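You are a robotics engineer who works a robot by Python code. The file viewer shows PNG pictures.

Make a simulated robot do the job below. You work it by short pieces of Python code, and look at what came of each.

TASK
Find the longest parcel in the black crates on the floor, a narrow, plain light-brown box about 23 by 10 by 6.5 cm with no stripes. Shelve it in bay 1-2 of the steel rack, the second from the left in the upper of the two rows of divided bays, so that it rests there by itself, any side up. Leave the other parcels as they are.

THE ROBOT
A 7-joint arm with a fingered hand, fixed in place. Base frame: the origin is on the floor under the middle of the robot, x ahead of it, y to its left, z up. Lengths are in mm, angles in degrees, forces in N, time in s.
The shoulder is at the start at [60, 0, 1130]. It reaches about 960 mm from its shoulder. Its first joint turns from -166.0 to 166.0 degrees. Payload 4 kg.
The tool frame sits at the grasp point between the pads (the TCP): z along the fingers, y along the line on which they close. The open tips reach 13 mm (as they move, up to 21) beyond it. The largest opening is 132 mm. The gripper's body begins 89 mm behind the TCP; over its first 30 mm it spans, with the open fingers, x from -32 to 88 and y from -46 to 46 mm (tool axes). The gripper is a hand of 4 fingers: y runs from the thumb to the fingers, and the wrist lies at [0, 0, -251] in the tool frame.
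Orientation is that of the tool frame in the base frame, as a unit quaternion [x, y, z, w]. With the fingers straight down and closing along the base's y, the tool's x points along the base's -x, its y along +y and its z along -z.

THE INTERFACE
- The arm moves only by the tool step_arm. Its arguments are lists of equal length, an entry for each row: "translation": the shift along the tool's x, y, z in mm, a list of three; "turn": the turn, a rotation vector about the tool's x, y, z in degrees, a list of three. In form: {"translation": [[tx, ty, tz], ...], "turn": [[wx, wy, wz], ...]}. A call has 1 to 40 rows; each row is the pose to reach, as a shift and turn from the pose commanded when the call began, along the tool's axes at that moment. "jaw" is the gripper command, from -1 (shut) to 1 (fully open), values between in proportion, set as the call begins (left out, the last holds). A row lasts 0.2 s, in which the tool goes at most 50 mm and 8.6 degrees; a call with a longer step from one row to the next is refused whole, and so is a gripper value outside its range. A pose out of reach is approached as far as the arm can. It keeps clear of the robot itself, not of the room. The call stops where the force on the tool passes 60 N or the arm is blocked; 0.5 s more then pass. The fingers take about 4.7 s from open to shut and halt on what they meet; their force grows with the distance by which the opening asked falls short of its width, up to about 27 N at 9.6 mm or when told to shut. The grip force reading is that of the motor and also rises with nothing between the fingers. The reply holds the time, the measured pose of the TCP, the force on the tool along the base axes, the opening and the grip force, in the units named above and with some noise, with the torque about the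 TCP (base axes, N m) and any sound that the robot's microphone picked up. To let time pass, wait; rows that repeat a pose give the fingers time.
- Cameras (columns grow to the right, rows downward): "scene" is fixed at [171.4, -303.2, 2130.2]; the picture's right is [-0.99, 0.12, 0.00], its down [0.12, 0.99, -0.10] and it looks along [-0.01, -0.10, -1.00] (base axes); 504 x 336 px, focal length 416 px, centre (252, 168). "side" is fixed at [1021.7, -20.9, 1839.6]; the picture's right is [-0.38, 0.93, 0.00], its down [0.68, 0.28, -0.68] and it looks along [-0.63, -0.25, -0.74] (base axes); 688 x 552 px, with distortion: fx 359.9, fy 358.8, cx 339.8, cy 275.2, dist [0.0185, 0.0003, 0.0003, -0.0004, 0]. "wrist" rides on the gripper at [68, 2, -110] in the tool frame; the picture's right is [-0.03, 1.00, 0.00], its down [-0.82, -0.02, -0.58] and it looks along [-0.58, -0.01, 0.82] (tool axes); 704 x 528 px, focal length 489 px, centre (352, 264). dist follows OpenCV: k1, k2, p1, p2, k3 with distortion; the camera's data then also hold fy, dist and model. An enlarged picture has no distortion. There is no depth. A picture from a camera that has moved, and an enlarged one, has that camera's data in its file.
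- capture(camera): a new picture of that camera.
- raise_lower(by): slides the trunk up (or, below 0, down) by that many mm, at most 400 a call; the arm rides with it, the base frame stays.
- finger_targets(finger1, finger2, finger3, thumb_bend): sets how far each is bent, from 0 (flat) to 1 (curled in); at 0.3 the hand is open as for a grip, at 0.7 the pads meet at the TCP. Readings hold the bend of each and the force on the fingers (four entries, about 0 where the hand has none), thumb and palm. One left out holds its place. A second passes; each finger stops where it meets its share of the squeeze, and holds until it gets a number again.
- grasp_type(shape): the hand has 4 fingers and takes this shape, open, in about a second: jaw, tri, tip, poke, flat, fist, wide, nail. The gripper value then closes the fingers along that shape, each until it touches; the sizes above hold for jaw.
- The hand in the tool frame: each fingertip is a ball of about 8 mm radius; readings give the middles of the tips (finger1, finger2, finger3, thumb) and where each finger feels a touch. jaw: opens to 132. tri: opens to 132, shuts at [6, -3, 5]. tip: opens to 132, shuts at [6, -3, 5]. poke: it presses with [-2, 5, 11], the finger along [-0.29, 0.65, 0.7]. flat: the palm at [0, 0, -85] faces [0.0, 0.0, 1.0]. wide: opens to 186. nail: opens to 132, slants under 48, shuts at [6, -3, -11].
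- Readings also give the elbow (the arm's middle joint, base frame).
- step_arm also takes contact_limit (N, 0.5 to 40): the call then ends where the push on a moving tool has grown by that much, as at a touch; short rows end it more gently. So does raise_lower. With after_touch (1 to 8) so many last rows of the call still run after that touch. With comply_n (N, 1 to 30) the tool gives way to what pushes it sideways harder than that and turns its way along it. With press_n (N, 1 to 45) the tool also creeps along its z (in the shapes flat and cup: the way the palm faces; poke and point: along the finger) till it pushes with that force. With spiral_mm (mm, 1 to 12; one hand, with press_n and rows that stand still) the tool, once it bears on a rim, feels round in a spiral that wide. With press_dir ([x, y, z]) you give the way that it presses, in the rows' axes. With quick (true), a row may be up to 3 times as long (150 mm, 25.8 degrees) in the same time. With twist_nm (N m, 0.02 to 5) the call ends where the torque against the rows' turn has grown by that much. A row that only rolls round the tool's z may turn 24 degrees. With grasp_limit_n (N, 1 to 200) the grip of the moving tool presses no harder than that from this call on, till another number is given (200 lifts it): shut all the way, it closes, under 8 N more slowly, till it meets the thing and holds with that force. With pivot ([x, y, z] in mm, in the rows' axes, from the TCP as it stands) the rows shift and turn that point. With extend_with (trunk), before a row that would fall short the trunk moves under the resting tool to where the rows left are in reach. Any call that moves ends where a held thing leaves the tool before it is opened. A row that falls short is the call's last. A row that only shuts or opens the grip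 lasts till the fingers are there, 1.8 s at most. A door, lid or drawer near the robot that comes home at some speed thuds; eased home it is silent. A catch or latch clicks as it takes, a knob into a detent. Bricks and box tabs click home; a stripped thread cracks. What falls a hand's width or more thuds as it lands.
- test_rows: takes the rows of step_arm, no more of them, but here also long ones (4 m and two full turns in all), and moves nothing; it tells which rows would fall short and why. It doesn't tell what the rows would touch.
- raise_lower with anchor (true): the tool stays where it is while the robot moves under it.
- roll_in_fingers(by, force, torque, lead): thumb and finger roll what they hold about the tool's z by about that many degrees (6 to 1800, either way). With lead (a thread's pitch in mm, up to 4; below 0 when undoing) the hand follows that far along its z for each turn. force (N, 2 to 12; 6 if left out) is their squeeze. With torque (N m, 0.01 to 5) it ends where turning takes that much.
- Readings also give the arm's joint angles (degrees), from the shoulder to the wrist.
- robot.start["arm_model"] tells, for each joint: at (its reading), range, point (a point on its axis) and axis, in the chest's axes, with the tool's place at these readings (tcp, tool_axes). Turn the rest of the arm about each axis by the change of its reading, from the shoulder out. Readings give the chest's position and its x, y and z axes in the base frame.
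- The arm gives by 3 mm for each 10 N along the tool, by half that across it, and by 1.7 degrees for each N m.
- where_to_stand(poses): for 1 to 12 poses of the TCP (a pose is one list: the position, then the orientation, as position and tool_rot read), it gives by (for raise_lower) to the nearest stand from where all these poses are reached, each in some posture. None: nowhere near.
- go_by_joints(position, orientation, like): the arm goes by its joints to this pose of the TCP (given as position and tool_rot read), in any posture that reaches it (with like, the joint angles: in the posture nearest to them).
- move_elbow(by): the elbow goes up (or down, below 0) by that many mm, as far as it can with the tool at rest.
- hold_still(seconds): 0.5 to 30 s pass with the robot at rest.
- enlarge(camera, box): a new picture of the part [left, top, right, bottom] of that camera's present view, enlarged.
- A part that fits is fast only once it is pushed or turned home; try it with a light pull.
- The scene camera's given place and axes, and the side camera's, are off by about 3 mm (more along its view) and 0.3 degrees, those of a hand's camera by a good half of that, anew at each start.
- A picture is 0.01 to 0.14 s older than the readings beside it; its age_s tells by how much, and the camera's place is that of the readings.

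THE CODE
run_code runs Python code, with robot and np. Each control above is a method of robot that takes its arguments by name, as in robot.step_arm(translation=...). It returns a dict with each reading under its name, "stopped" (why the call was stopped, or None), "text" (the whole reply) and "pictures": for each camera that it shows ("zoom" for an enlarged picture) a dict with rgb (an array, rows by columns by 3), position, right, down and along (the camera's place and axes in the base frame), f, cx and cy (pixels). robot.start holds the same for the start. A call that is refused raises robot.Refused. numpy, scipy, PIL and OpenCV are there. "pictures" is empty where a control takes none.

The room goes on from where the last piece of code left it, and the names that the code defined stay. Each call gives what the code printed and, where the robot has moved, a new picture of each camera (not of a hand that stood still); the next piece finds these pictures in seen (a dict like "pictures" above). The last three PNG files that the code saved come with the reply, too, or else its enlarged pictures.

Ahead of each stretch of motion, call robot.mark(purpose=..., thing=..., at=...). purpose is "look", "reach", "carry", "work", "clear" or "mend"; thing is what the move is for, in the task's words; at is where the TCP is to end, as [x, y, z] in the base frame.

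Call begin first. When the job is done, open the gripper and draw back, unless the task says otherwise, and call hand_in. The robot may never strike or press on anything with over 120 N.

Request:
begin()

```text
The code runs in /workdir/runs/start0.
time_s: 0.0
position: [117.1, -317.9, 1407.9]
tool_rot: [0.0, 1.0, 0.0, 0.0]
wrist_force: [-0.2, -0.7, -0.6]
torque: [0.0, 0.01, 0.0]
gripper_width: 131.8
grip_force: 0.0
shape: jaw
bend: [0.3, 0.3, 0.3, 0.3]
finger forces: [0.0, 0.0, 0.0, 0.0, 0.0, 0.0]
fingertips: [[18.4, 74.7, 5.3], [-18.1, 74.4, 5.3], [-18.3, -74.0, 4.9], [18.0, -74.0, 4.5]]
joint angles: [-20.4, -16.9, -72.7, 69.1, -17.9, 115.0, -149.2]
elbow: [-19.5, -66.4, 1487.4]
trunk travel left (down, up): [-575.0, 15.0]
chest position: [-0.2, 0.9, 1129.7]
chest axes: [[1.0, -0.0003, -0.0001], [0.0003, 1.0, 0.0], [0.0001, 0.0, 1.0]]
at 0 s; pictures: scene, wrist, side
```

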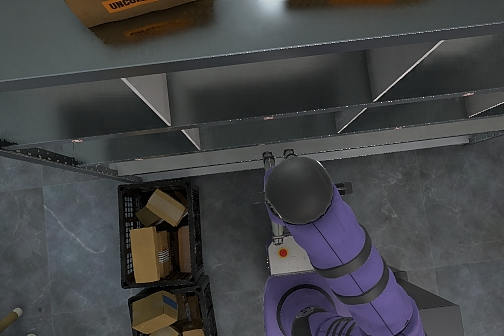

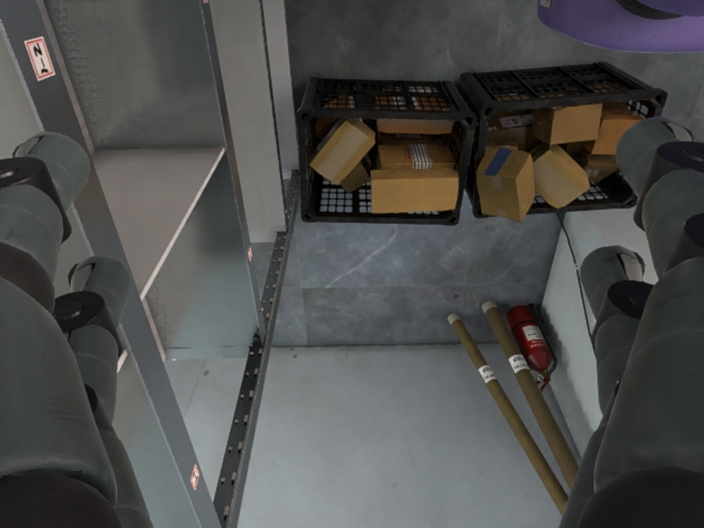

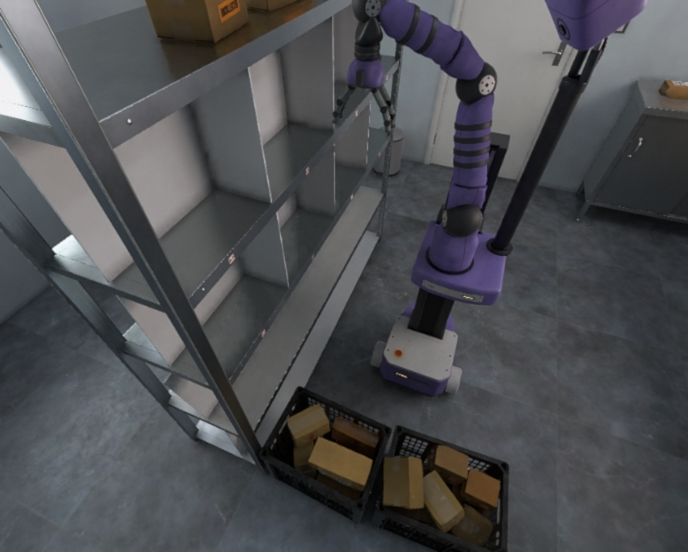

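```python
import json, os
from PIL import Image
st=robot.start
print(st.keys())
print(st['arm_model'])
for k,p in st['pictures'].items():
    print(k,{a:(b if a!='rgb' else b.shape) for a,b in p.items()})
def save(p,name,scale=1):
    im=Image.fromarray(np.asarray(p['rgb']).astype(np.uint8))
    if scale!=1: im=im.resize((int(im.width*scale),int(im.height*scale)),Image.LANCZOS)
    im.save(name)
z1=robot.enlarge(camera='scene',box=[100,170,240,300])
z2=robot.enlarge(camera='side',box=[260,380,400,520])
z3=robot.enlarge(camera='wrist',box=[290,70,490,240])
for z in (z1,z2,z3):
    print({a:(b if a!='rgb' else b.shape) for a,b in z['pictures']['zoom'].items()})
```

```text
dict_keys(['stopped', 'text', 'time_s', 'position', 'tool_rot', 'wrist_force', 'torque', 'gripper_width', 'grip_force', 'shape', 'bend', 'finger forces', 'fingertips', 'joint angles', 'elbow', 'trunk travel left (down, up)', 'chest position', 'chest axes', 'pictures', 'arm_model'])
{'at': [-20.44, -16.95, -72.68, 69.09, -17.88, 115.0, -149.24], 'range': [[-164.0, 164.0], [-84.0, 118.0], [-147.0, 147.0], [2.0, 147.0], [-164.0, 164.0], [-115.0, 115.0], [-172.0, 172.0]], 'point': [[59.9, 0.0, -165.4], [59.9, 0.0, 0.2], [29.6, -11.3, 106.3], [-18.5, -67.4, 357.0], [12.8, -142.7, 434.0], [116.9, -317.8, 529.0], [116.9, -317.8, 459.0]], 'axis': [[0.0001, 0.0, -1.0], [-0.3493, 0.937, 0.0], [-0.2732, -0.1018, 0.9566], [0.7517, 0.5979, 0.2783], [0.4632, -0.779, 0.4225], [0.8596, 0.511, -0.0001], [-0.0001, 0.0001, -1.0]], 'slides': [False, False, False, False, False, False, False], 'tcp': [116.9, -317.7, 277.6], 'tool_axes': [[-1.0, 0.0004, 0.0001], [0.0004, 1.0, 0.0001], [-0.0001, 0.0001, -1.0]]}
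scene {'position': array([ 171.4, -303.2, 2130.2]), 'right': array([-0.9925,  0.1225,  0.    ]), 'down': array([ 0.1219,  0.9879, -0.0962]), 'along': array([-0.0118, -0.0955, -0.9954]), 'f': 416.3, 'cx': 252.0, 'cy': 168.0, 'age_s': 0.045, 'rgb': (336, 504, 3)}
wrist {'position': array([  48.8, -314.8, 1517.7]), 'right': array([2.740e-02, 9.997e-01, 3.000e-04]), 'down': array([ 0.8162, -0.0225,  0.5774]), 'along': array([ 0.5772, -0.0156, -0.8165]), 'f': 489.0, 'cx': 352.0, 'cy': 264.0, 'age_s': 0.033, 'rgb': (528, 704, 3)}
side {'position': array([1021.7,  -20.9, 1839.6]), 'right': array([-0.3762,  0.9265,  0.    ]), 'down': array([ 0.683 ,  0.2773, -0.6757]), 'along': array([-0.626 , -0.2542, -0.7372]), 'f': 359.9, 'cx': 339.8, 'cy': 275.2, 'fy': 358.8, 'dist': array([ 0.0185,  0.0003,  0.0003, -0.0004,  0.    ]), 'model': 'radial', 'age_s': 0.025, 'rgb': (552, 688, 3)}
{'position': array([ 171.4, -303.2, 2130.2]), 'right': array([-0.9925,  0.1225,  0.    ]), 'down': array([ 0.1219,  0.9879, -0.0962]), 'along': array([-0.0118, -0.0955, -0.9954]), 'f': 1075.9, 'cx': 463.9, 'cy': -5.2, 'age_s': 0.045, 'rgb': (336, 504, 3)}
{'position': array([1021.7,  -20.9, 1839.6]), 'right': array([-0.3762,  0.9265,  0.    ]), 'down': array([ 0.683 ,  0.2773, -0.6757]), 'along': array([-0.626 , -0.2542, -0.7372]), 'f': 1423.0, 'cx': 382.4, 'cy': -414.5, 'age_s': 0.025, 'rgb': (548, 688, 3)}
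{'position': array([  48.8, -314.8, 1517.7]), 'right': array([2.740e-02, 9.997e-01, 3.000e-04]), 'down': array([ 0.8162, -0.0225,  0.5774]), 'along': array([ 0.5772, -0.0156, -0.8165]), 'f': 1518.8, 'cx': 234.0, 'cy': 602.5, 'age_s': 0.033, 'rgb': (528, 704, 3)}
at 0 s; pictures: 002_zoom.png, 003_zoom.png, 004_zoom.png
```

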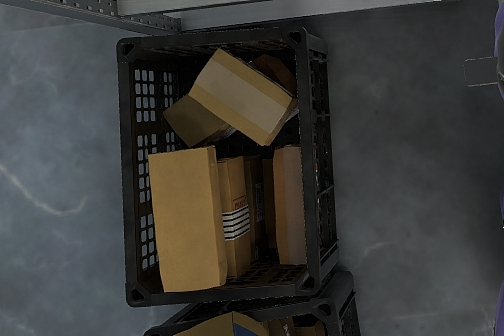

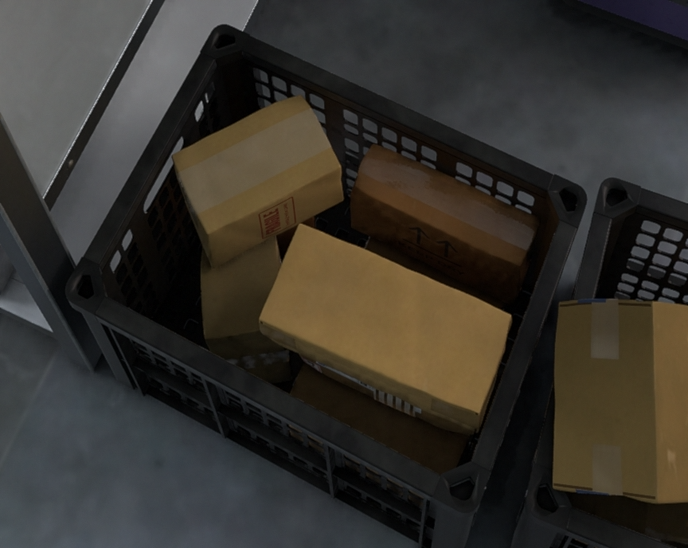

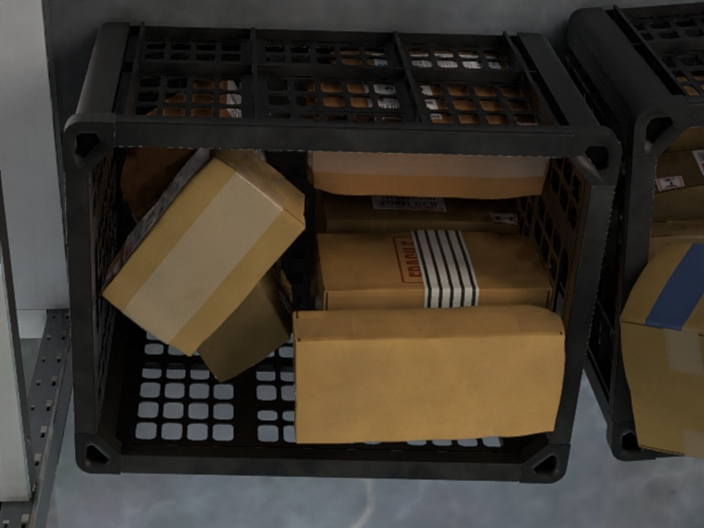

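```python
import cv2
from scipy.spatial.transform import Rotation as Rot
np.set_printoptions(precision=1,suppress=True)
def ray(p,u,v):
    fy=p.get('fy',p['f'])
    if 'dist' in p:
        K=np.array([[p['f'],0,p['cx']],[0,fy,p['cy']],[0,0,1]])
        x,y=cv2.undistortPoints(np.array([[[u,v]]],float),K,np.array(p['dist'],float))[0,0]
    else:
        x,y=(u-p['cx'])/p['f'],(v-p['cy'])/fy
    d=np.array(p['along'])+x*np.array(p['right'])+y*np.array(p['down'])
    return np.array(p['position'],float),d/np.linalg.norm(d)
def tri(obs):
    A=np.zeros((3,3));b=np.zeros(3);rs=[]
    for p,u,v in obs:
        o,d=ray(p,u,v);M=np.eye(3)-np.outer(d,d);A+=M;b+=M@o;rs.append((o,M))
    X=np.linalg.solve(A,b)
    return X,np.array([np.linalg.norm(M@(X-o)) for o,M in rs])
def proj(p,X):
    d=np.array(X,float)-p['position'];z=d@p['along']
    x=d@p['right']/z;y=d@p['down']/z
    if 'dist' in p:
        k1,k2,p1,p2,k3=p['dist'];r2=x*x+y*y;f=1+k1*r2+k2*r2**2+k3*r2**3
        x,y=x*f+2*p1*x*y+p2*(r2+2*x*x),y*f+p1*(r2+2*y*y)+2*p2*x*y
    return np.array([p['cx']+p['f']*x,p['cy']+p.get('fy',p['f'])*y])
def onplane(p,u,v,axis,val):
    o,d=ray(p,u,v);return o+d*(val-o[axis])/d[axis]
S1=z1['pictures']['zoom'];D1=z2['pictures']['zoom'];W1=z3['pictures']['zoom']
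cs={'A(-y,+x)':[(S1,149,154),(D1,260,319),(W1,297,442)],
    'B(-y,-x)':[(S1,208,147),(D1,301,225),(W1,297,341)],
    'C(+y,-x)':[(S1,219,287),(D1,511,315),(W1,563,334)],
    'D(+y,+x)':[(S1,164,292),(D1,483,416),(W1,555,430)]}
P={}
for k,o in cs.items():
    X,r=tri(o);P[k[0]]=X;print(k,X,r)
for a,b in ['AB','BC','CD','DA']: print(a,b,np.linalg.norm(P[a]-P[b]))
z4=robot.enlarge(camera='side',box=[370,420,520,552])
z5=robot.enlarge(camera='wrist',box=[460,55,680,235])
z6=robot.enlarge(camera='side',box=[0,0,420,400])
```

```text
A(-y,+x) [ 692.6 -278.4  366.6] [2.9 2.1 1.6]
B(-y,-x) [ 598.1 -278.   363.4] [3.9 2.5 2.3]
C(+y,-x) [599.3 -56.7 365.4] [3.9 2.9 1. ]
D(+y,+x) [689.5 -55.6 362.7] [1.7 0.8 1.2]
A B 94.53707162497548
B C 221.33181929949893
C D 90.22798102987963
D A 222.8549377860885
at 0 s; pictures: 005_zoom.png, 006_zoom.png, 007_zoom.png
```

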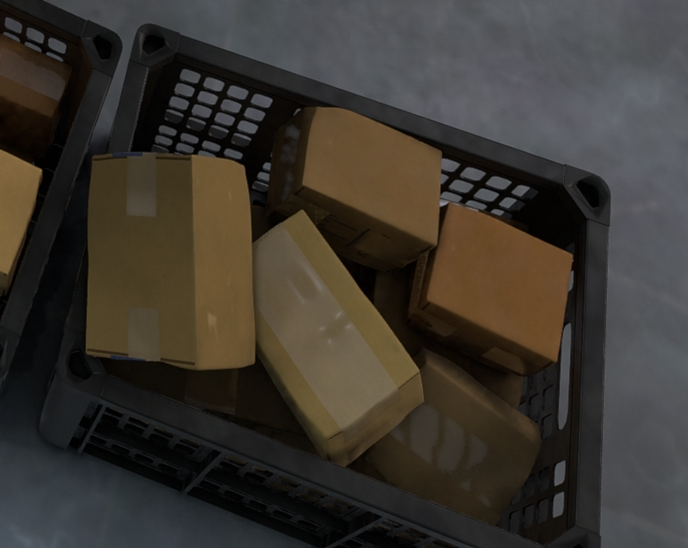

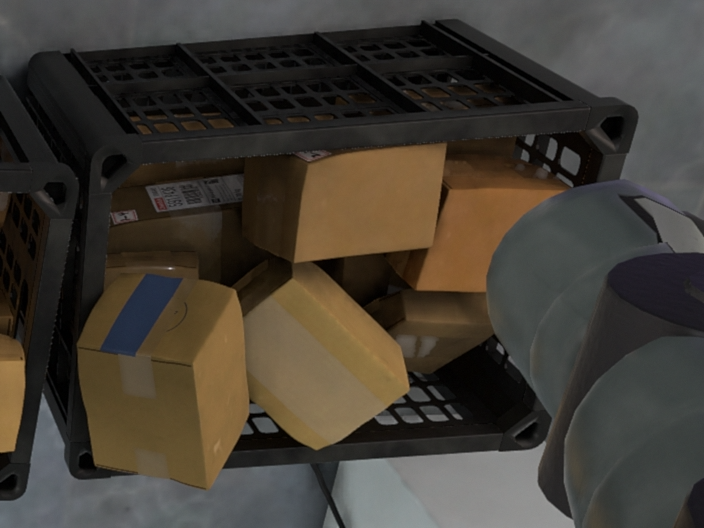

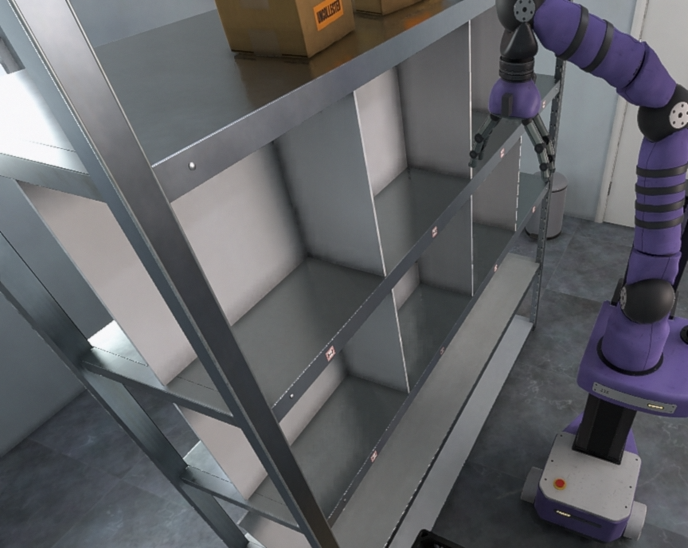

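```python
z7=robot.enlarge(camera='wrist',box=[0,0,300,330])
z8=robot.enlarge(camera='scene',box=[100,20,470,180])
z9=robot.enlarge(camera='side',box=[200,0,420,260])
```

```text
at 0 s; pictures: 008_zoom.png, 009_zoom.png, 010_zoom.png
```

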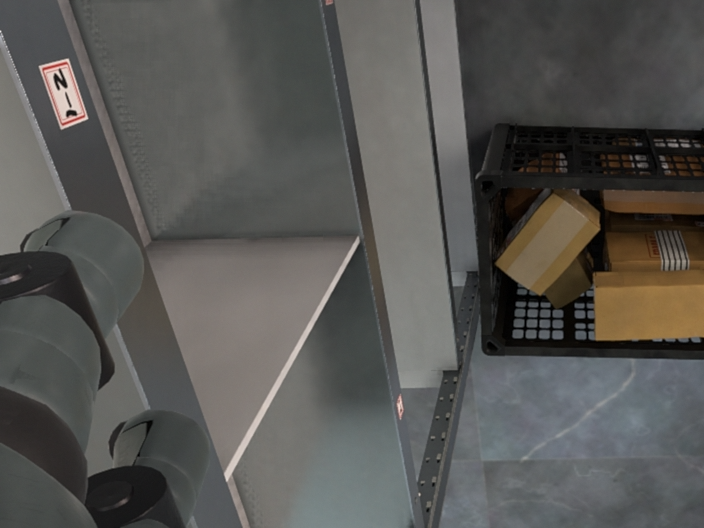

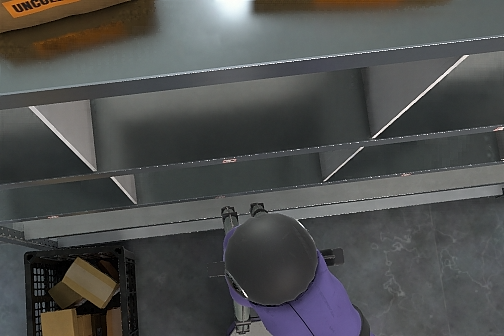

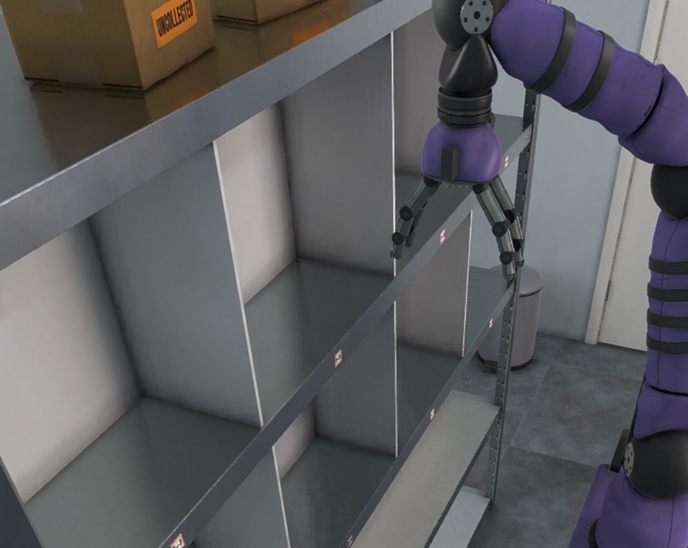

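```python
W7=z7['pictures']['zoom'];S8=z8['pictures']['zoom'];D9=z9['pictures']['zoom'];D6=z6['pictures']['zoom']
S0,W0,D0=[st['pictures'][k] for k in ('scene','wrist','side')]
print('label12',tri([(W7,64,93),(S8,229,160),(D9,338,358)]))
print('label11',tri([(W0,195,476),(S0,77,141),(D0,232,259)]))
print('label13',tri([(S0,468,94),(D9,443,236)]))
print('div1 bot',tri([(S8,95,171),(D9,261,427)]))
print('div2 bot',tri([(S8,373,138),(D9,395,276)]))
X1,_=tri([(S8,95,171),(D9,261,427)])
yf=X1[1];zs=X1[2]
print('div1 top side',onplane(D9,214,141,1,yf),'scene',onplane(S8,30,107,1,yf))
print('div2 top side',onplane(D9,392,33,1,yf),'scene',onplane(S8,466,56,1,yf))
print('back corner 1',onplane(D9,143,396,2,zs),'2',onplane(D9,298,258,2,zs))
za=robot.enlarge(camera='scene',box=[110,60,230,140])
zb=robot.enlarge(camera='scene',box=[340,25,460,115])
zc=robot.enlarge(camera='side',box=[235,100,355,220])
```

```text
label12 (array([ 110.9, -500. , 1215.9]), array([1.6, 1. , 2.6]))
label11 (array([ 540.4, -499.6, 1215.4]), array([0.4, 1.6, 1.5]))
label13 (array([-337.5, -497.7, 1221.4]), array([1.8, 1.8]))
div1 bot (array([ 328.5, -505.7, 1236.1]), array([2.7, 2.7]))
div2 bot (array([-120.1, -503.2, 1240.4]), array([2.3, 2.3]))
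div1 top side [ 329.9 -505.7 1578.3] scene [ 330.5 -505.7 1559.7]
div2 top side [-119.6 -505.7 1578.5] scene [-127.2 -505.7 1555.9]
back corner 1 [ 327.5 -694.1 1236.1] 2 [-126.1 -691.8 1236.1]
at 0 s; pictures: 011_zoom.png, 012_zoom.png, 013_zoom.png
```

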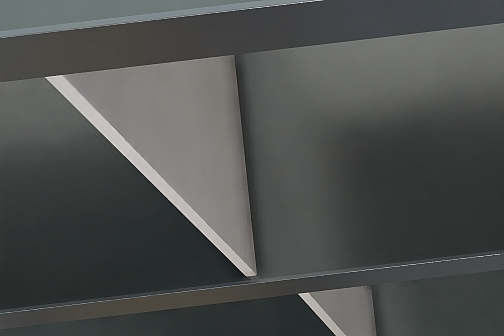

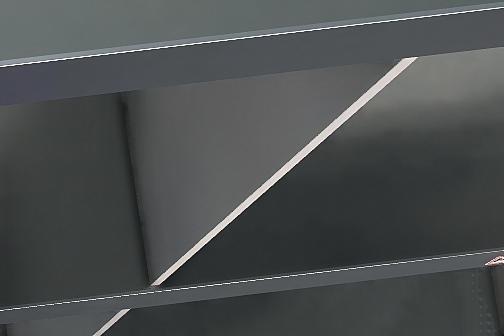

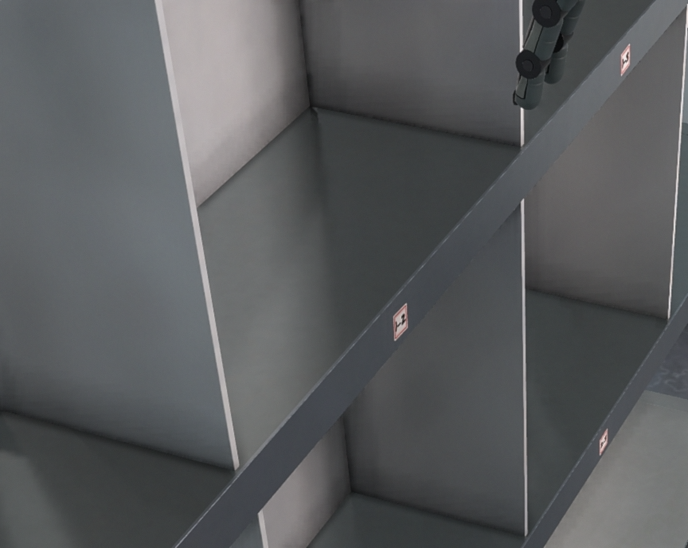

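```python
for k,o in {'rim(+x,-y)':[(S1,126,47),(D1,86,287),(W1,96,455)],'rim(+x,+y)':[(S1,136,296),(D1,460,489),(W1,546,464)],
            'rim(-x,-y)':[(S1,295,36),(D1,224,39),(W1,86,142)],'rim(-x,+y)':[(S1,308,284),(D1,567,198),(W1,597,155)]}.items():
    print(k,tri(o))
print('tilted box corners',tri([(S1,218,47),(D1,173,156),(W1,104,293)]),tri([(S1,188,94),(D1,208,236),(W1,191,355)]))
print(tri([(S1,263,145),(D1,341,171),(W1,304,226)]),tri([(S1,294,98),(D1,303,97),(W1,214,157)]))
am=st['arm_model'];AT=np.array(am['at']);PT=np.array(am['point']);AX=np.array(am['axis']);RNG=np.array(am['range'])
TA=np.array(am['tool_axes']).T
def fk(q,cz=1129.7):
    R=np.eye(3);t=np.zeros(3);pts=[]
    for i in range(7):
        pts.append(R@PT[i]+t)
        Ri=Rot.from_rotvec(AX[i]/np.linalg.norm(AX[i])*np.radians(q[i]-AT[i])).as_matrix()
        t=t+R@(PT[i]-Ri@PT[i]);R=R@Ri
    c=np.array([0,0,cz])
    return R@np.array(am['tcp'])+t+c,R@TA,np.array(pts)+c
from scipy.optimize import least_squares
def ik(p,R,q0,cz,w=0.02):
    def f(q):
        a,b,_=fk(q,cz)
        return np.r_[a-p,np.degrees(Rot.from_matrix(b@R.T).as_rotvec())*5,w*(q-q0)]
    s=least_squares(f,np.clip(q0,RNG[:,0]+.1,RNG[:,1]-.1),bounds=(RNG[:,0],RNG[:,1]))
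    return s.x,np.linalg.norm(s.fun[:6])
def frame(x,z):
    x=np.array(x,float);z=np.array(z,float);z/=np.linalg.norm(z);x-=z*(x@z);x/=np.linalg.norm(x)
    return np.c_[x,np.cross(z,x),z]
for cz in (730,800):
  for xs in (1,-1):
    Rg=frame([0,xs,0],[0,0,-1])
    q,e=ik(np.array([645,-167,335.]),Rg,AT,cz);print(cz,'grasp x',xs,q,round(e,1),fk(q,cz)[2][3])
    for up in (1,-1):
        Rp=frame([0,0,up],[0,-1,0])
        q2,e=ik(np.array([105,-600,1352.]),Rp,q,cz);print('    place up',up,q2,round(e,1),fk(q2,cz)[2][3])
Q=lambda R:[float(v) for v in Rot.from_matrix(R).as_quat()]
print(robot.where_to_stand(poses=[[645,-167,335]+Q(frame([0,1,0],[0,0,-1])),[105,-600,1352]+Q(frame([0,0,-1],[0,-1,0]))])['text'])
```

```text
rim(+x,-y) (array([ 723.4, -458.1,  328.7]), array([1.1, 1.2, 1.3]))
rim(+x,+y) (array([744.7, -53. , 328.5]), array([3.2, 3.9, 0.7]))
rim(-x,-y) (array([ 440.3, -443.5,  331. ]), array([2.1, 3.5, 1.6]))
rim(-x,+y) (array([462. , -38.6, 331.8]), array([3.6, 3.9, 0.6]))
tilted box corners (array([ 573. , -440.5,  318.2]), array([1.3, 2.2, 1.7])) (array([ 631.5, -368.9,  319.1]), array([2.3, 2.5, 1.4]))
(array([ 518.2, -269.9,  314.1]), array([4.1, 2.6, 2.2])) (array([ 459.2, -341.4,  310.2]), array([4.4, 1.9, 2.8]))
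730 grasp x 1 [ -4.6  79.2 -40.7  67.1  54.2  52.2 -44.9] 0.0 [429.    5.4 771.6]
    place up 1 [  74.5   33.6 -136.5   12.3  -55.9  -63.1  -92.1] 8.1 [  83.4 -182.4 1053. ]
    place up -1 [ -88.3  -25.5 -131.1   12.5  -52.5   55.5  -79.8] 8.1 [  82.7 -181.8 1053.3]
730 grasp x -1 [-138.9  -84.  -127.8   67.1  -67.    58.6 -162.6] 0.0 [ 358.3 -220.7  746.1]
    place up 1 [ -62.8   -1.5 -147.    72.1  -99.6    3.1 -172. ] 99.8 [  59.4  -45.8 1098.8]
    place up -1 [ -87.8  -26.  -125.5   12.2  -57.8   56.   -79.5] 8.1 [  83.4 -182.3 1053. ]
800 grasp x 1 [ -1.7  87.3 -37.4  59.7  54.   48.7 -42.6] 0.0 [431.  -11.4 788.1]
    place up 1 [  44.1   44.3 -130.8   55.7  -71.8  -62.9 -118.8] 0.0 [ 213.2 -187.9 1081.6]
    place up -1 [ -47.6  -11.9 -112.1   55.7  -47.7   34.3  -59.9] 0.1 [  25.1  -89.7 1159. ]
800 grasp x -1 [-147.3  -84.  -147.    63.8  -50.1   44.6 -168.9] 9.5 [ 383.  -183.1  807.7]
    place up 1 [  28.7   26.  -101.1   55.7 -114.1  -40.4 -117.4] 0.1 [ 178.5 -106.8 1135.6]
    place up -1 [ -70.7   -7.2 -147.    55.7  -27.6   30.2  -69.7] 0.0 [  53.6  -79.8 1162.9]
by: -300.0
at 0 s; pictures: scene, wrist, side
```

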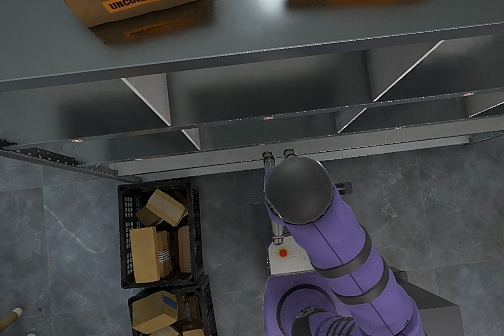

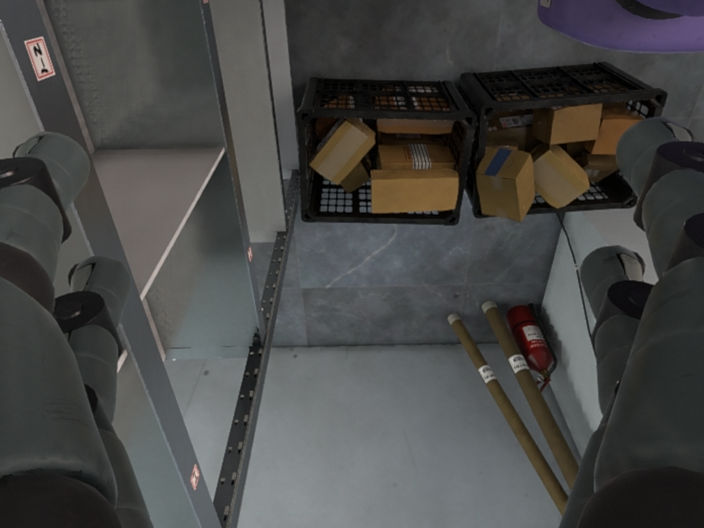

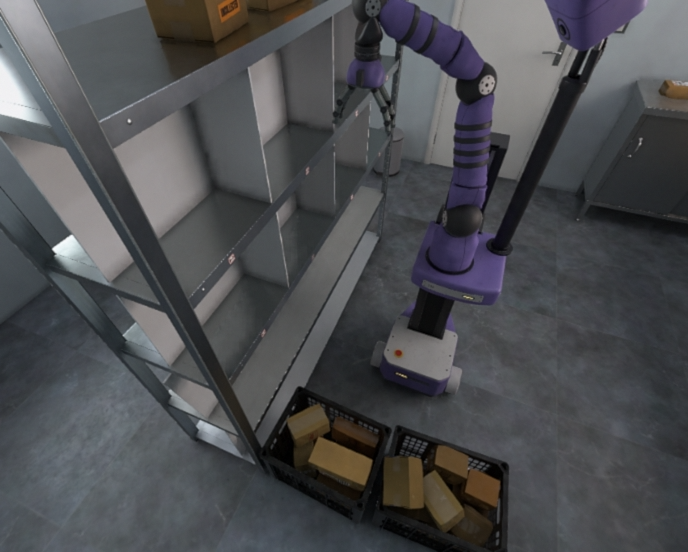

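```python
zh=robot.enlarge(camera='side',box=[315,45,425,140])
zi=robot.enlarge(camera='wrist',box=[358,145,475,233])
zj=robot.enlarge(camera='scene',box=[110,222,200,290])
print('rim inner/outer',onplane(W1,430,459,2,330),onplane(W1,430,478,2,330))
```

```text
rim inner/outer [ 735.5 -157.3  330. ] [ 755.3 -156.3  330. ]
at 0 s; pictures: 016_zoom.png, 017_zoom.png, 018_zoom.png
```

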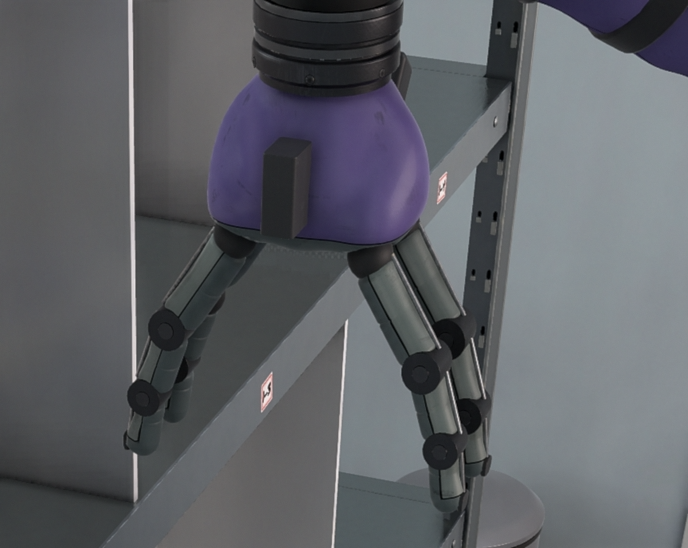

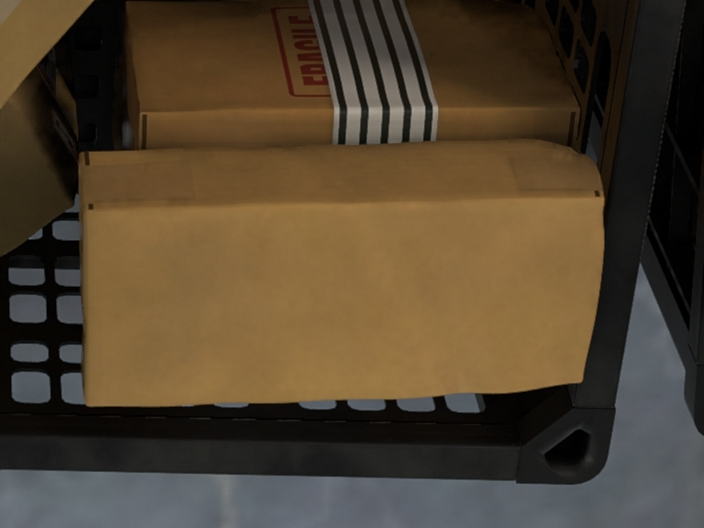

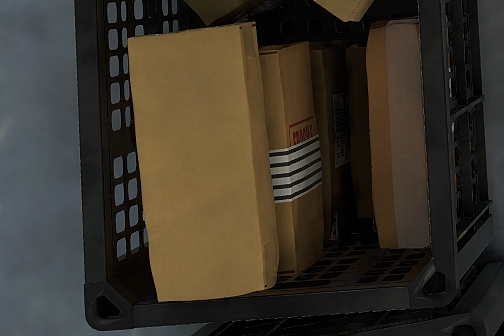

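```python
from scipy.spatial.transform import Slerp
cur={'p':np.array(st['position'],float),'R':Rot.from_quat(st['tool_rot']).as_matrix()}
def rows_of(poses,base=None):
    b=base or cur
    T=[[float(v) for v in b['R'].T@(p-b['p'])] for p,R in poses]
    W=[[float(v) for v in np.degrees(Rot.from_matrix(b['R'].T@R).as_rotvec())] for p,R in poses]
    return dict(translation=T,turn=W)
def prof(n,ramp=3):
    v=np.array([min(1,(i+1)/(ramp+.5),(n-i)/(ramp+.5)) for i in range(n)]);return np.cumsum(v)/v.sum()
def line(p1,R1=None,vmax=46,wmax=8,base=None,ramp=3):
    b=base or cur;p1=np.array(p1,float);R1=b['R'] if R1 is None else R1
    L=np.linalg.norm(p1-b['p']);rv=Rot.from_matrix(b['R'].T@R1).as_rotvec();A=np.degrees(np.linalg.norm(rv))
    n=1
    while True:
        s=prof(n,ramp);m=np.diff(np.r_[0,s]).max()
        if m*L<=vmax and m*A<=wmax:break
        n+=1
    return [(b['p']+t*(p1-b['p']),b['R']@Rot.from_rotvec(rv*t).as_matrix()) for t in s]
def run(poses,**kw):
    r=robot.step_arm(**rows_of(poses),**kw)
    if r['stopped']:
        cur['p']=np.array(r['position'],float);cur['R']=Rot.from_quat(r['tool_rot']).as_matrix()
    else:
        cur['p'],cur['R']=poses[-1][0].copy(),poses[-1][1].copy()
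    print(r['text']);return r
Wi=zi['pictures']['zoom'];Sj=zj['pictures']['zoom']
for k,o in {'A':[(Sj,128,38),(D1,260,319),(Wi,86,406)],'B':[(Sj,240,25),(D1,301,225),(Wi,84,208)],'C':[(Sj,263,290),(D1,511,315),(Wi,603,197)],'D':[(Sj,158,302),(D1,483,416),(Wi,583,381)]}.items(): print(k,tri(o))
print('B low',tri([(Sj,256,25),(Wi,80,152)]))
Rg=frame([0,1,0],[0,0,-1])
p1=line([645,-167,830],Rg)
print(len(p1),robot.test_rows(**rows_of(p1))['text'])
```

```text
A (array([ 693. , -278.3,  367.9]), array([2.8, 1.9, 1.4]))
B (array([ 598.6, -278.2,  363.5]), array([3.1, 2. , 1.4]))
C (array([599.4, -56.9, 366.3]), array([2.7, 2.7, 0.3]))
D (array([689.6, -55.7, 362.6]), array([1.9, 0.7, 1.4]))
B low (array([ 591.9, -276.4,  324.1]), array([2.5, 2.5]))
20 every row is in reach
fingertips at the last pose, as now bent (base frame): [[719.0, -149.0, 825.0], [719.0, -185.0, 825.0], [571.0, -185.0, 825.0], [571.0, -149.0, 825.0]]
at 0 s; pictures: scene, wrist, side
```

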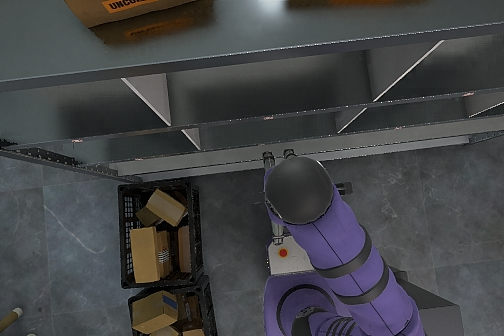

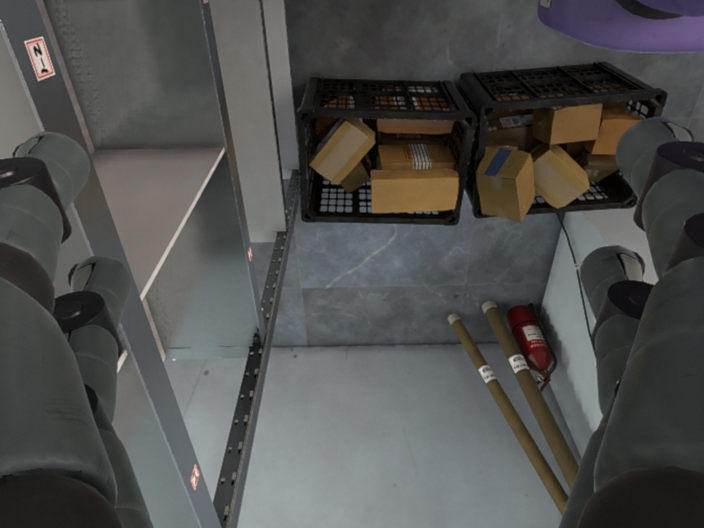

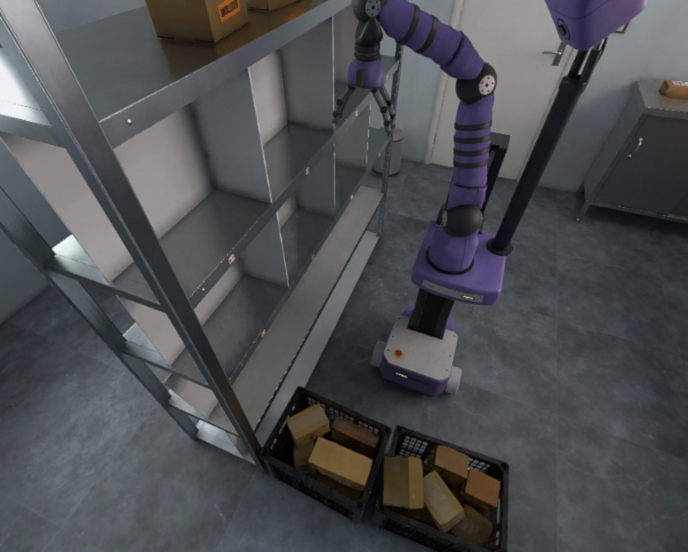

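```python
robot.mark(purpose='reach',thing='the longest parcel, a plain light-brown box',at=[645,-167,342])
r=run(p1)
if not r['stopped']:
    r=robot.raise_lower(by=-330);print(r['text']);cur['p'][2]-=330
```

```text
time_s: 4.5
position: [645.1, -167.5, 830.4]
tool_rot: [0.706, 0.708, 0.0, 0.0]
wrist_force: [0.7, -0.3, 0.0]
torque: [0.02, 0.02, 0.01]
gripper_width: 131.8
grip_force: 0.1
shape: jaw
bend: [0.3, 0.3, 0.3, 0.3]
finger forces: [0.0, 0.1, 0.1, 0.0, 0.0, 0.1]
fingertips: [[18.4, 74.7, 5.3], [-18.1, 74.4, 5.3], [-18.3, -74.0, 4.9], [18.0, -74.0, 4.5]]
joint angles: [-5.3, 67.6, -40.3, 72.4, 46.1, 56.1, -42.8]
elbow: [413.1, 9.9, 1246.2]
joints allow a turn about the tool's z of: [220.0, -190.0]
trunk travel left (down, up): [-575.0, 15.0]
chest position: [-0.1, 0.9, 1129.9]
chest axes: [[1.0, -0.0003, -0.0002], [0.0003, 1.0, 0.0], [0.0002, 0.0, 1.0]]
time_s: 8.9
position: [645.1, -167.7, 501.9]
tool_rot: [0.706, 0.708, 0.0, 0.0]
wrist_force: [-0.7, -0.5, 0.1]
torque: [-0.01, 0.0, -0.01]
gripper_width: 131.8
grip_force: 0.1
shape: jaw
bend: [0.3, 0.3, 0.3, 0.3]
finger forces: [0.0, 0.0, 0.0, 0.1, 0.0, 0.1]
fingertips: [[18.4, 74.7, 5.3], [-18.1, 74.4, 5.3], [-18.3, -74.0, 4.9], [18.0, -74.0, 4.5]]
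joint angles: [-6.1, 68.0, -42.0, 72.5, 47.7, 57.0, -43.5]
elbow: [413.6, 11.1, 910.8]
trunk travel left (down, up): [-245.0, 345.0]
chest position: [0.7, 1.2, 799.8]
chest axes: [[1.0, 0.0004, -0.0005], [-0.0004, 1.0, 0.0], [0.0005, 0.0, 1.0]]
at 9 s; pictures: scene, wrist, side
```

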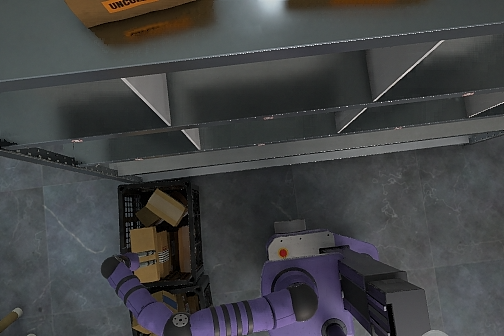

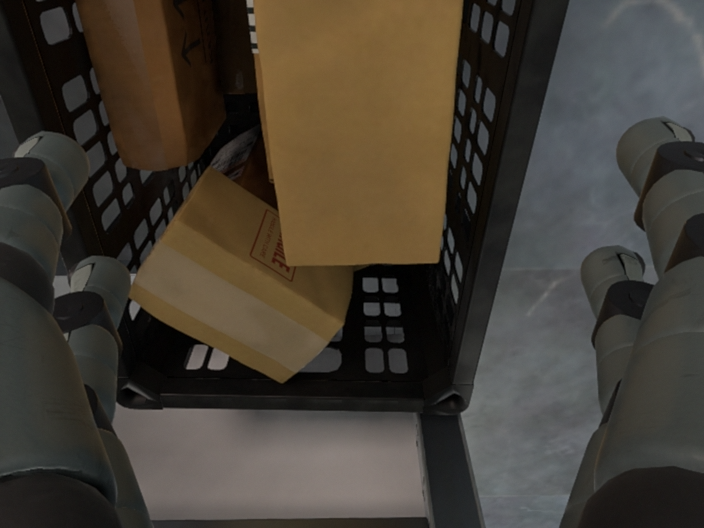

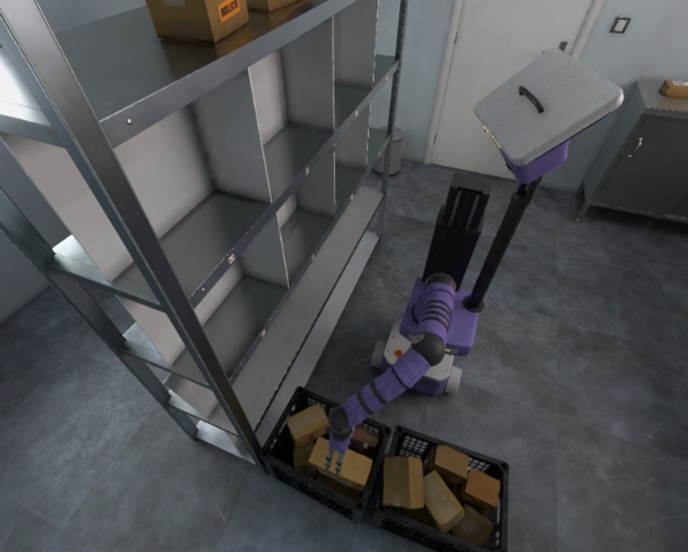

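```python
W2=seen['wrist']
print(W2['position'],W2['along'])
XA=tri([(Sj,128,38),(D1,260,319),(Wi,86,406),(W2,439,262)]);XB=tri([(Sj,240,25),(D1,301,225),(Wi,84,208),(W2,287,265)])
print(XA,XB)
for zt in (360,365):
    print(zt,[onplane(W2,u,v,2,zt) for u,v in [(439,262),(451,130),(462,2)]])
    print(zt,[onplane(W2,u,v,2,zt) for u,v in [(287,265),(269,130),(254,2)]])
print('rim inner',[onplane(W2,u,v,2,330) for u,v in [(536,2),(508,130),(478,262)]])
save(W2,'w2.png',2)
```

```text
[ 646.  -100.2  611.3] [-0.  -0.6 -0.8]
(array([ 694.4, -277.9,  364. ]), array([2.8, 2.7, 2.1, 2.6])) (array([ 599.5, -278.2,  361.3]), array([3.4, 2. , 1.5, 1.6]))
360 [array([ 696.6, -278.3,  360. ]), array([ 696. , -193.1,  360. ]), array([ 695.3, -133.1,  360. ])]
360 [array([ 600.9, -278.6,  360. ]), array([ 600., -191.,  360.]), array([ 600.4, -131. ,  360. ])]
365 [array([ 695.6, -274.8,  365. ]), array([ 695. , -191.3,  365. ]), array([ 694.4, -132.4,  365. ])]
365 [array([ 601.8, -275. ,  365. ]), array([ 600.9, -189.2,  365. ]), array([ 601.3, -130.4,  365. ])]
rim inner [array([ 739. , -137.8,  330. ]), array([ 735.6, -204.9,  330. ]), array([ 730.1, -300.2,  330. ])]
at 9 s; pictures: w2.png
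```

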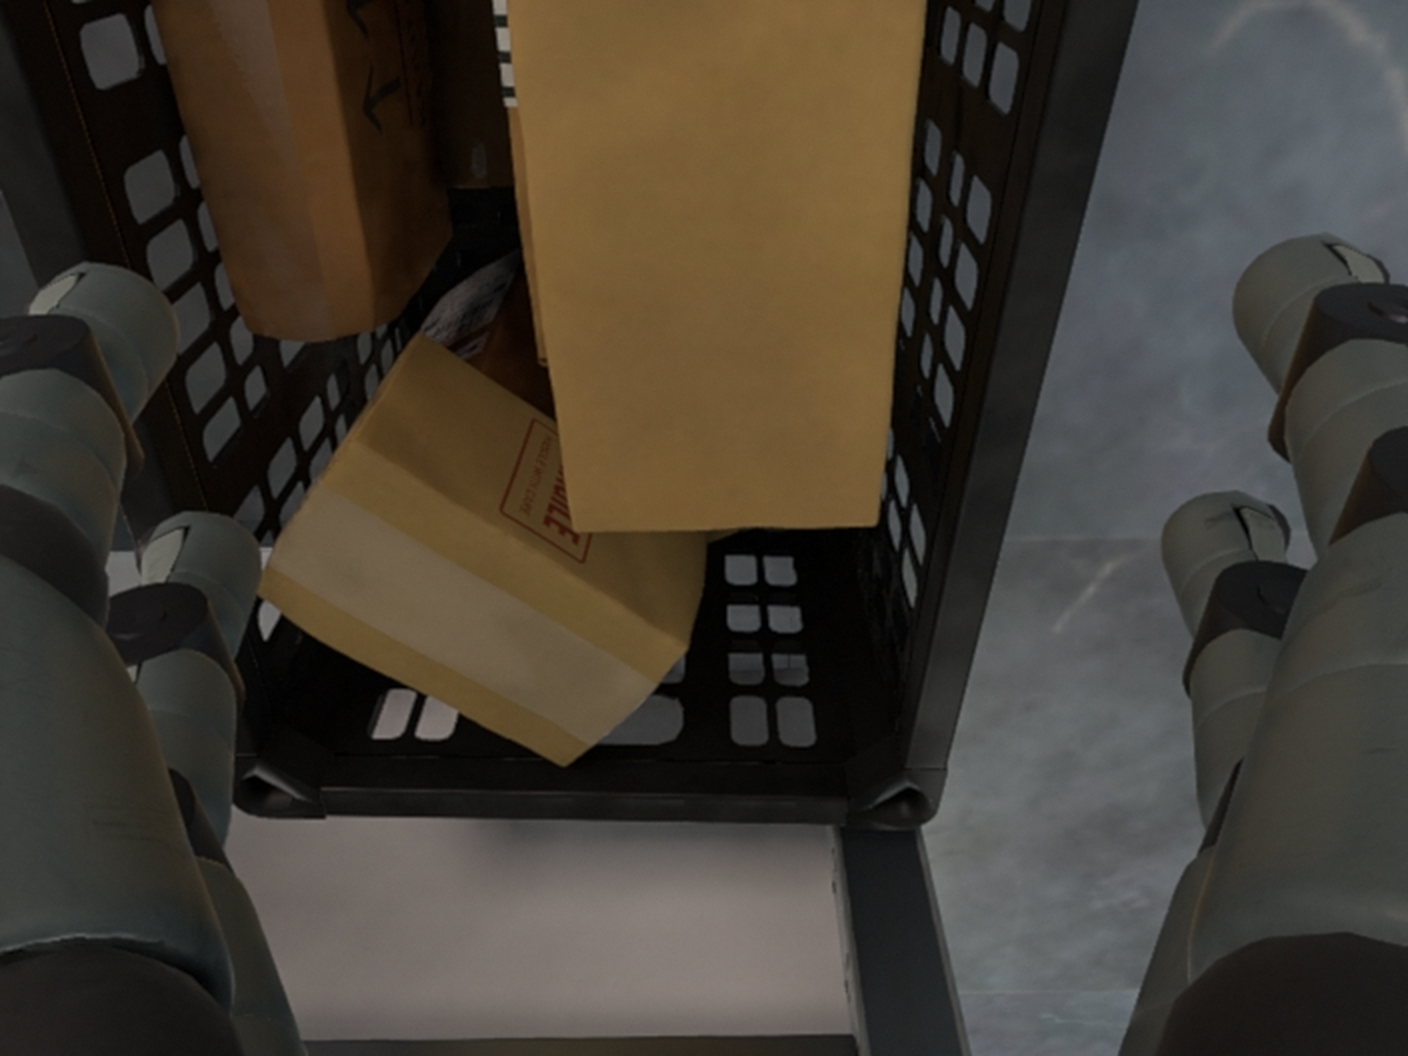

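```python
robot.mark(purpose='reach',thing='the longest parcel, a plain light-brown box',at=[647,-164,339])
r=run(line([647,-164,338],vmax=30),jaw=0.86)
```

```text
time_s: 10.9
position: [645.8, -165.7, 339.9]
tool_rot: [0.706, 0.708, 0.0, 0.0]
wrist_force: [0.2, -0.2, -0.2]
torque: [-0.01, -0.04, 0.04]
gripper_width: 121.7
grip_force: 0.1
shape: jaw
bend: [0.33, 0.33, 0.33, 0.33]
finger forces: [0.0, 0.1, 0.0, 0.1, 0.0, 0.0]
fingertips: [[18.3, 68.9, 5.0], [-17.8, 69.0, 4.4], [-17.5, -69.1, 4.8], [18.2, -68.8, 5.1]]
joint angles: [-1.5, 86.6, -36.2, 59.8, 52.2, 48.2, -41.7]
elbow: [431.5, -9.6, 792.6]
joints allow a turn about the tool's z of: [220.0, -180.0]
trunk travel left (down, up): [-245.0, 345.0]
chest position: [0.8, 0.4, 801.7]
chest axes: [[1.0, 0.0, -0.0001], [0.0, 1.0, 0.0], [0.0001, 0.0, 1.0]]
at 11 s; pictures: scene, wrist, side
```

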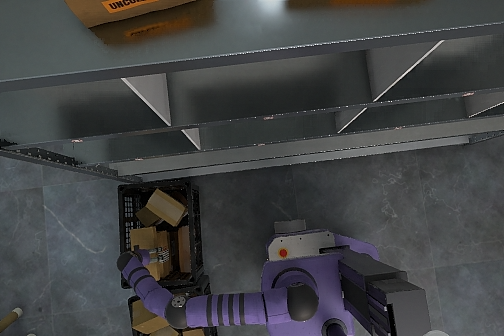

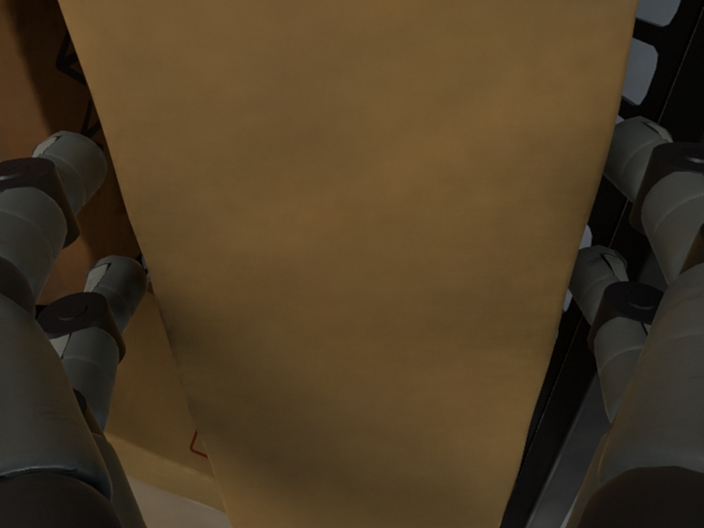

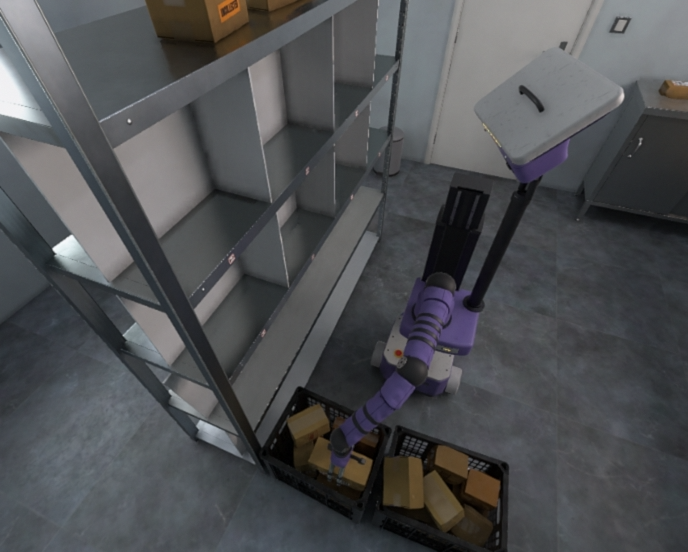

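```python
W3=seen['wrist']
for zt in (358,362,366):
    print(zt,[onplane(W3,u,v,2,zt) for u,v in [(59,2),(112,163),(230,525),(637,2),(602,180),(507,525)]])
pg=np.array([647.5,-164,333.])
poses=line(pg,vmax=3);poses+=[poses[-1]]*(9-len(poses))
r=run(poses,jaw=-1)
```

```text
358 [array([ 601.6, -105.8,  358. ]), array([ 601.6, -133.7,  358. ]), array([ 601.4, -272.8,  358. ]), array([ 695.1, -107.9,  358. ]), array([ 698. , -139.4,  358. ]), array([ 700.8, -274.8,  358. ])]
362 [array([ 603.7, -105.3,  362. ]), array([ 603.7, -132. ,  362. ]), array([ 603.6, -264.9,  362. ]), array([ 693. , -107.3,  362. ]), array([ 695.8, -137.5,  362. ]), array([ 698.5, -266.7,  362. ])]
366 [array([ 605.9, -104.9,  366. ]), array([ 605.9, -130.3,  366. ]), array([ 605.7, -256.9,  366. ]), array([ 691. , -106.8,  366. ]), array([ 693.6, -135.5,  366. ]), array([ 696.2, -258.7,  366. ])]
time_s: 13.1
position: [646.1, -165.7, 333.3]
tool_rot: [0.706, 0.708, 0.0, 0.0]
wrist_force: [-0.4, 0.0, 0.4]
mean force: [-0.01, -0.04, -0.35]
torque: [0.02, -0.05, 0.03]
gripper_width: 91.4
grip_force: 27.1
shape: jaw
bend: [0.41, 0.41, 0.43, 0.43]
finger forces: [23.8, 23.7, 23.9, 0.1, 24.5, 0.0]
fingertips: [[18.7, 55.4, 6.5], [-17.8, 56.0, 5.9], [-18.0, -52.7, 5.2], [18.1, -53.3, 5.5]]
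touch: [[17.9, 51.3, 6.2], [-18.1, 50.8, 5.0], [-18.3, -46.9, 4.8], [17.8, -47.7, 4.6]]
joint angles: [-1.3, 87.2, -36.0, 59.2, 52.2, 48.0, -41.6]
elbow: [430.7, -16.2, 789.1]
joints allow a turn about the tool's z of: [220.0, -180.0]
trunk travel left (down, up): [-245.0, 345.0]
chest position: [0.8, 0.4, 801.7]
chest axes: [[1.0, -0.0001, -0.0002], [0.0001, 1.0, 0.0], [0.0002, 0.0, 1.0]]
at 13 s; pictures: scene, wrist, side
```

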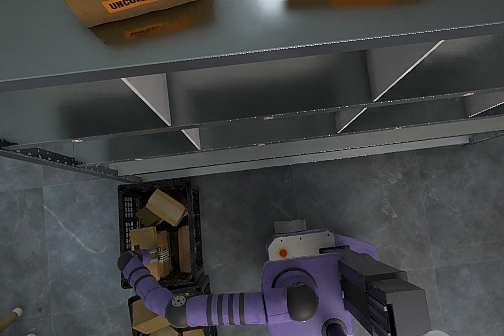

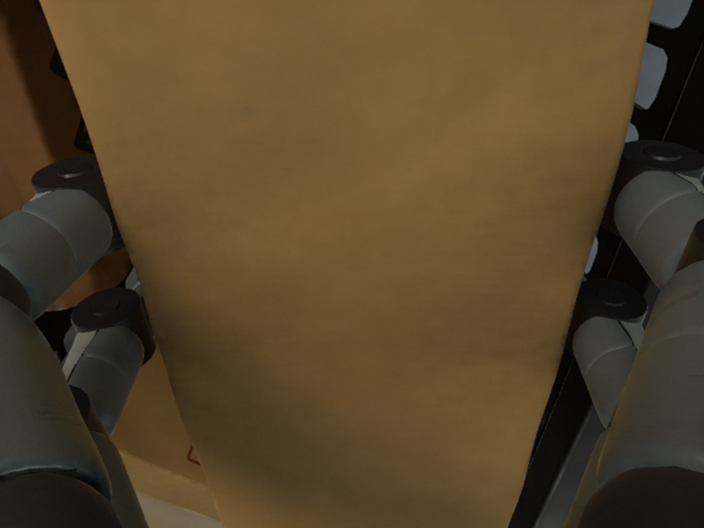

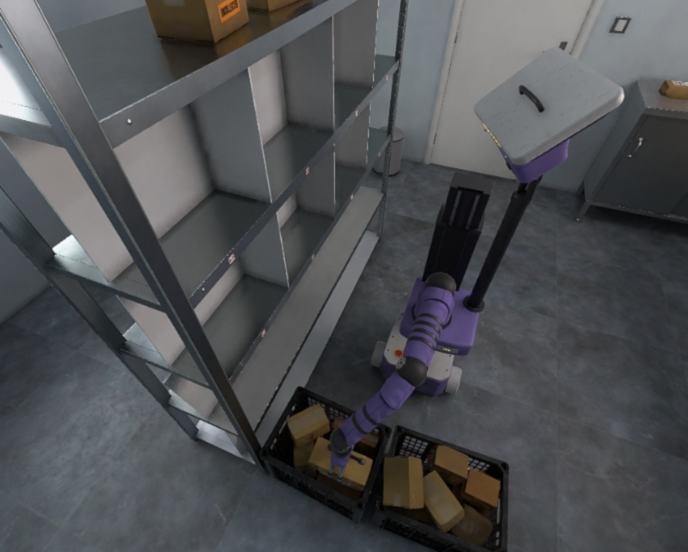

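```python
Wg=seen['wrist'];grasp_meas=np.array(r['position'])
robot.mark(purpose='carry',thing='the longest parcel, to bay 1-2',at=[110,-590,1350])
r=run(line([647.5,-166,520],vmax=32,ramp=4))
```

```text
time_s: 15.5
position: [646.8, -165.5, 521.8]
tool_rot: [0.706, 0.708, 0.0, 0.0]
wrist_force: [0.4, -0.5, -3.9]
torque: [0.01, 0.04, 0.0]
gripper_width: 90.9
grip_force: 27.2
shape: jaw
bend: [0.41, 0.41, 0.43, 0.43]
finger forces: [24.3, 24.3, 24.0, 0.0, 24.3, 0.0]
fingertips: [[18.7, 55.4, 6.5], [-17.8, 56.0, 5.9], [-18.0, -52.7, 5.2], [18.1, -53.3, 5.5]]
touch: [[18.7, 51.6, 5.7], [-18.0, 51.6, 5.9], [-18.6, -48.4, 5.1], [17.7, -47.8, 5.2]]
joint angles: [-6.3, 66.3, -42.4, 72.1, 46.3, 58.7, -42.5]
elbow: [411.4, 12.1, 922.9]
joints allow a turn about the tool's z of: [220.0, -190.0]
trunk travel left (down, up): [-245.0, 345.0]
chest position: [0.0, 0.3, 799.3]
chest axes: [[1.0, -0.0001, -0.0005], [0.0001, 1.0, 0.0], [0.0005, 0.0, 1.0]]
at 15 s; pictures: scene, wrist, side
```

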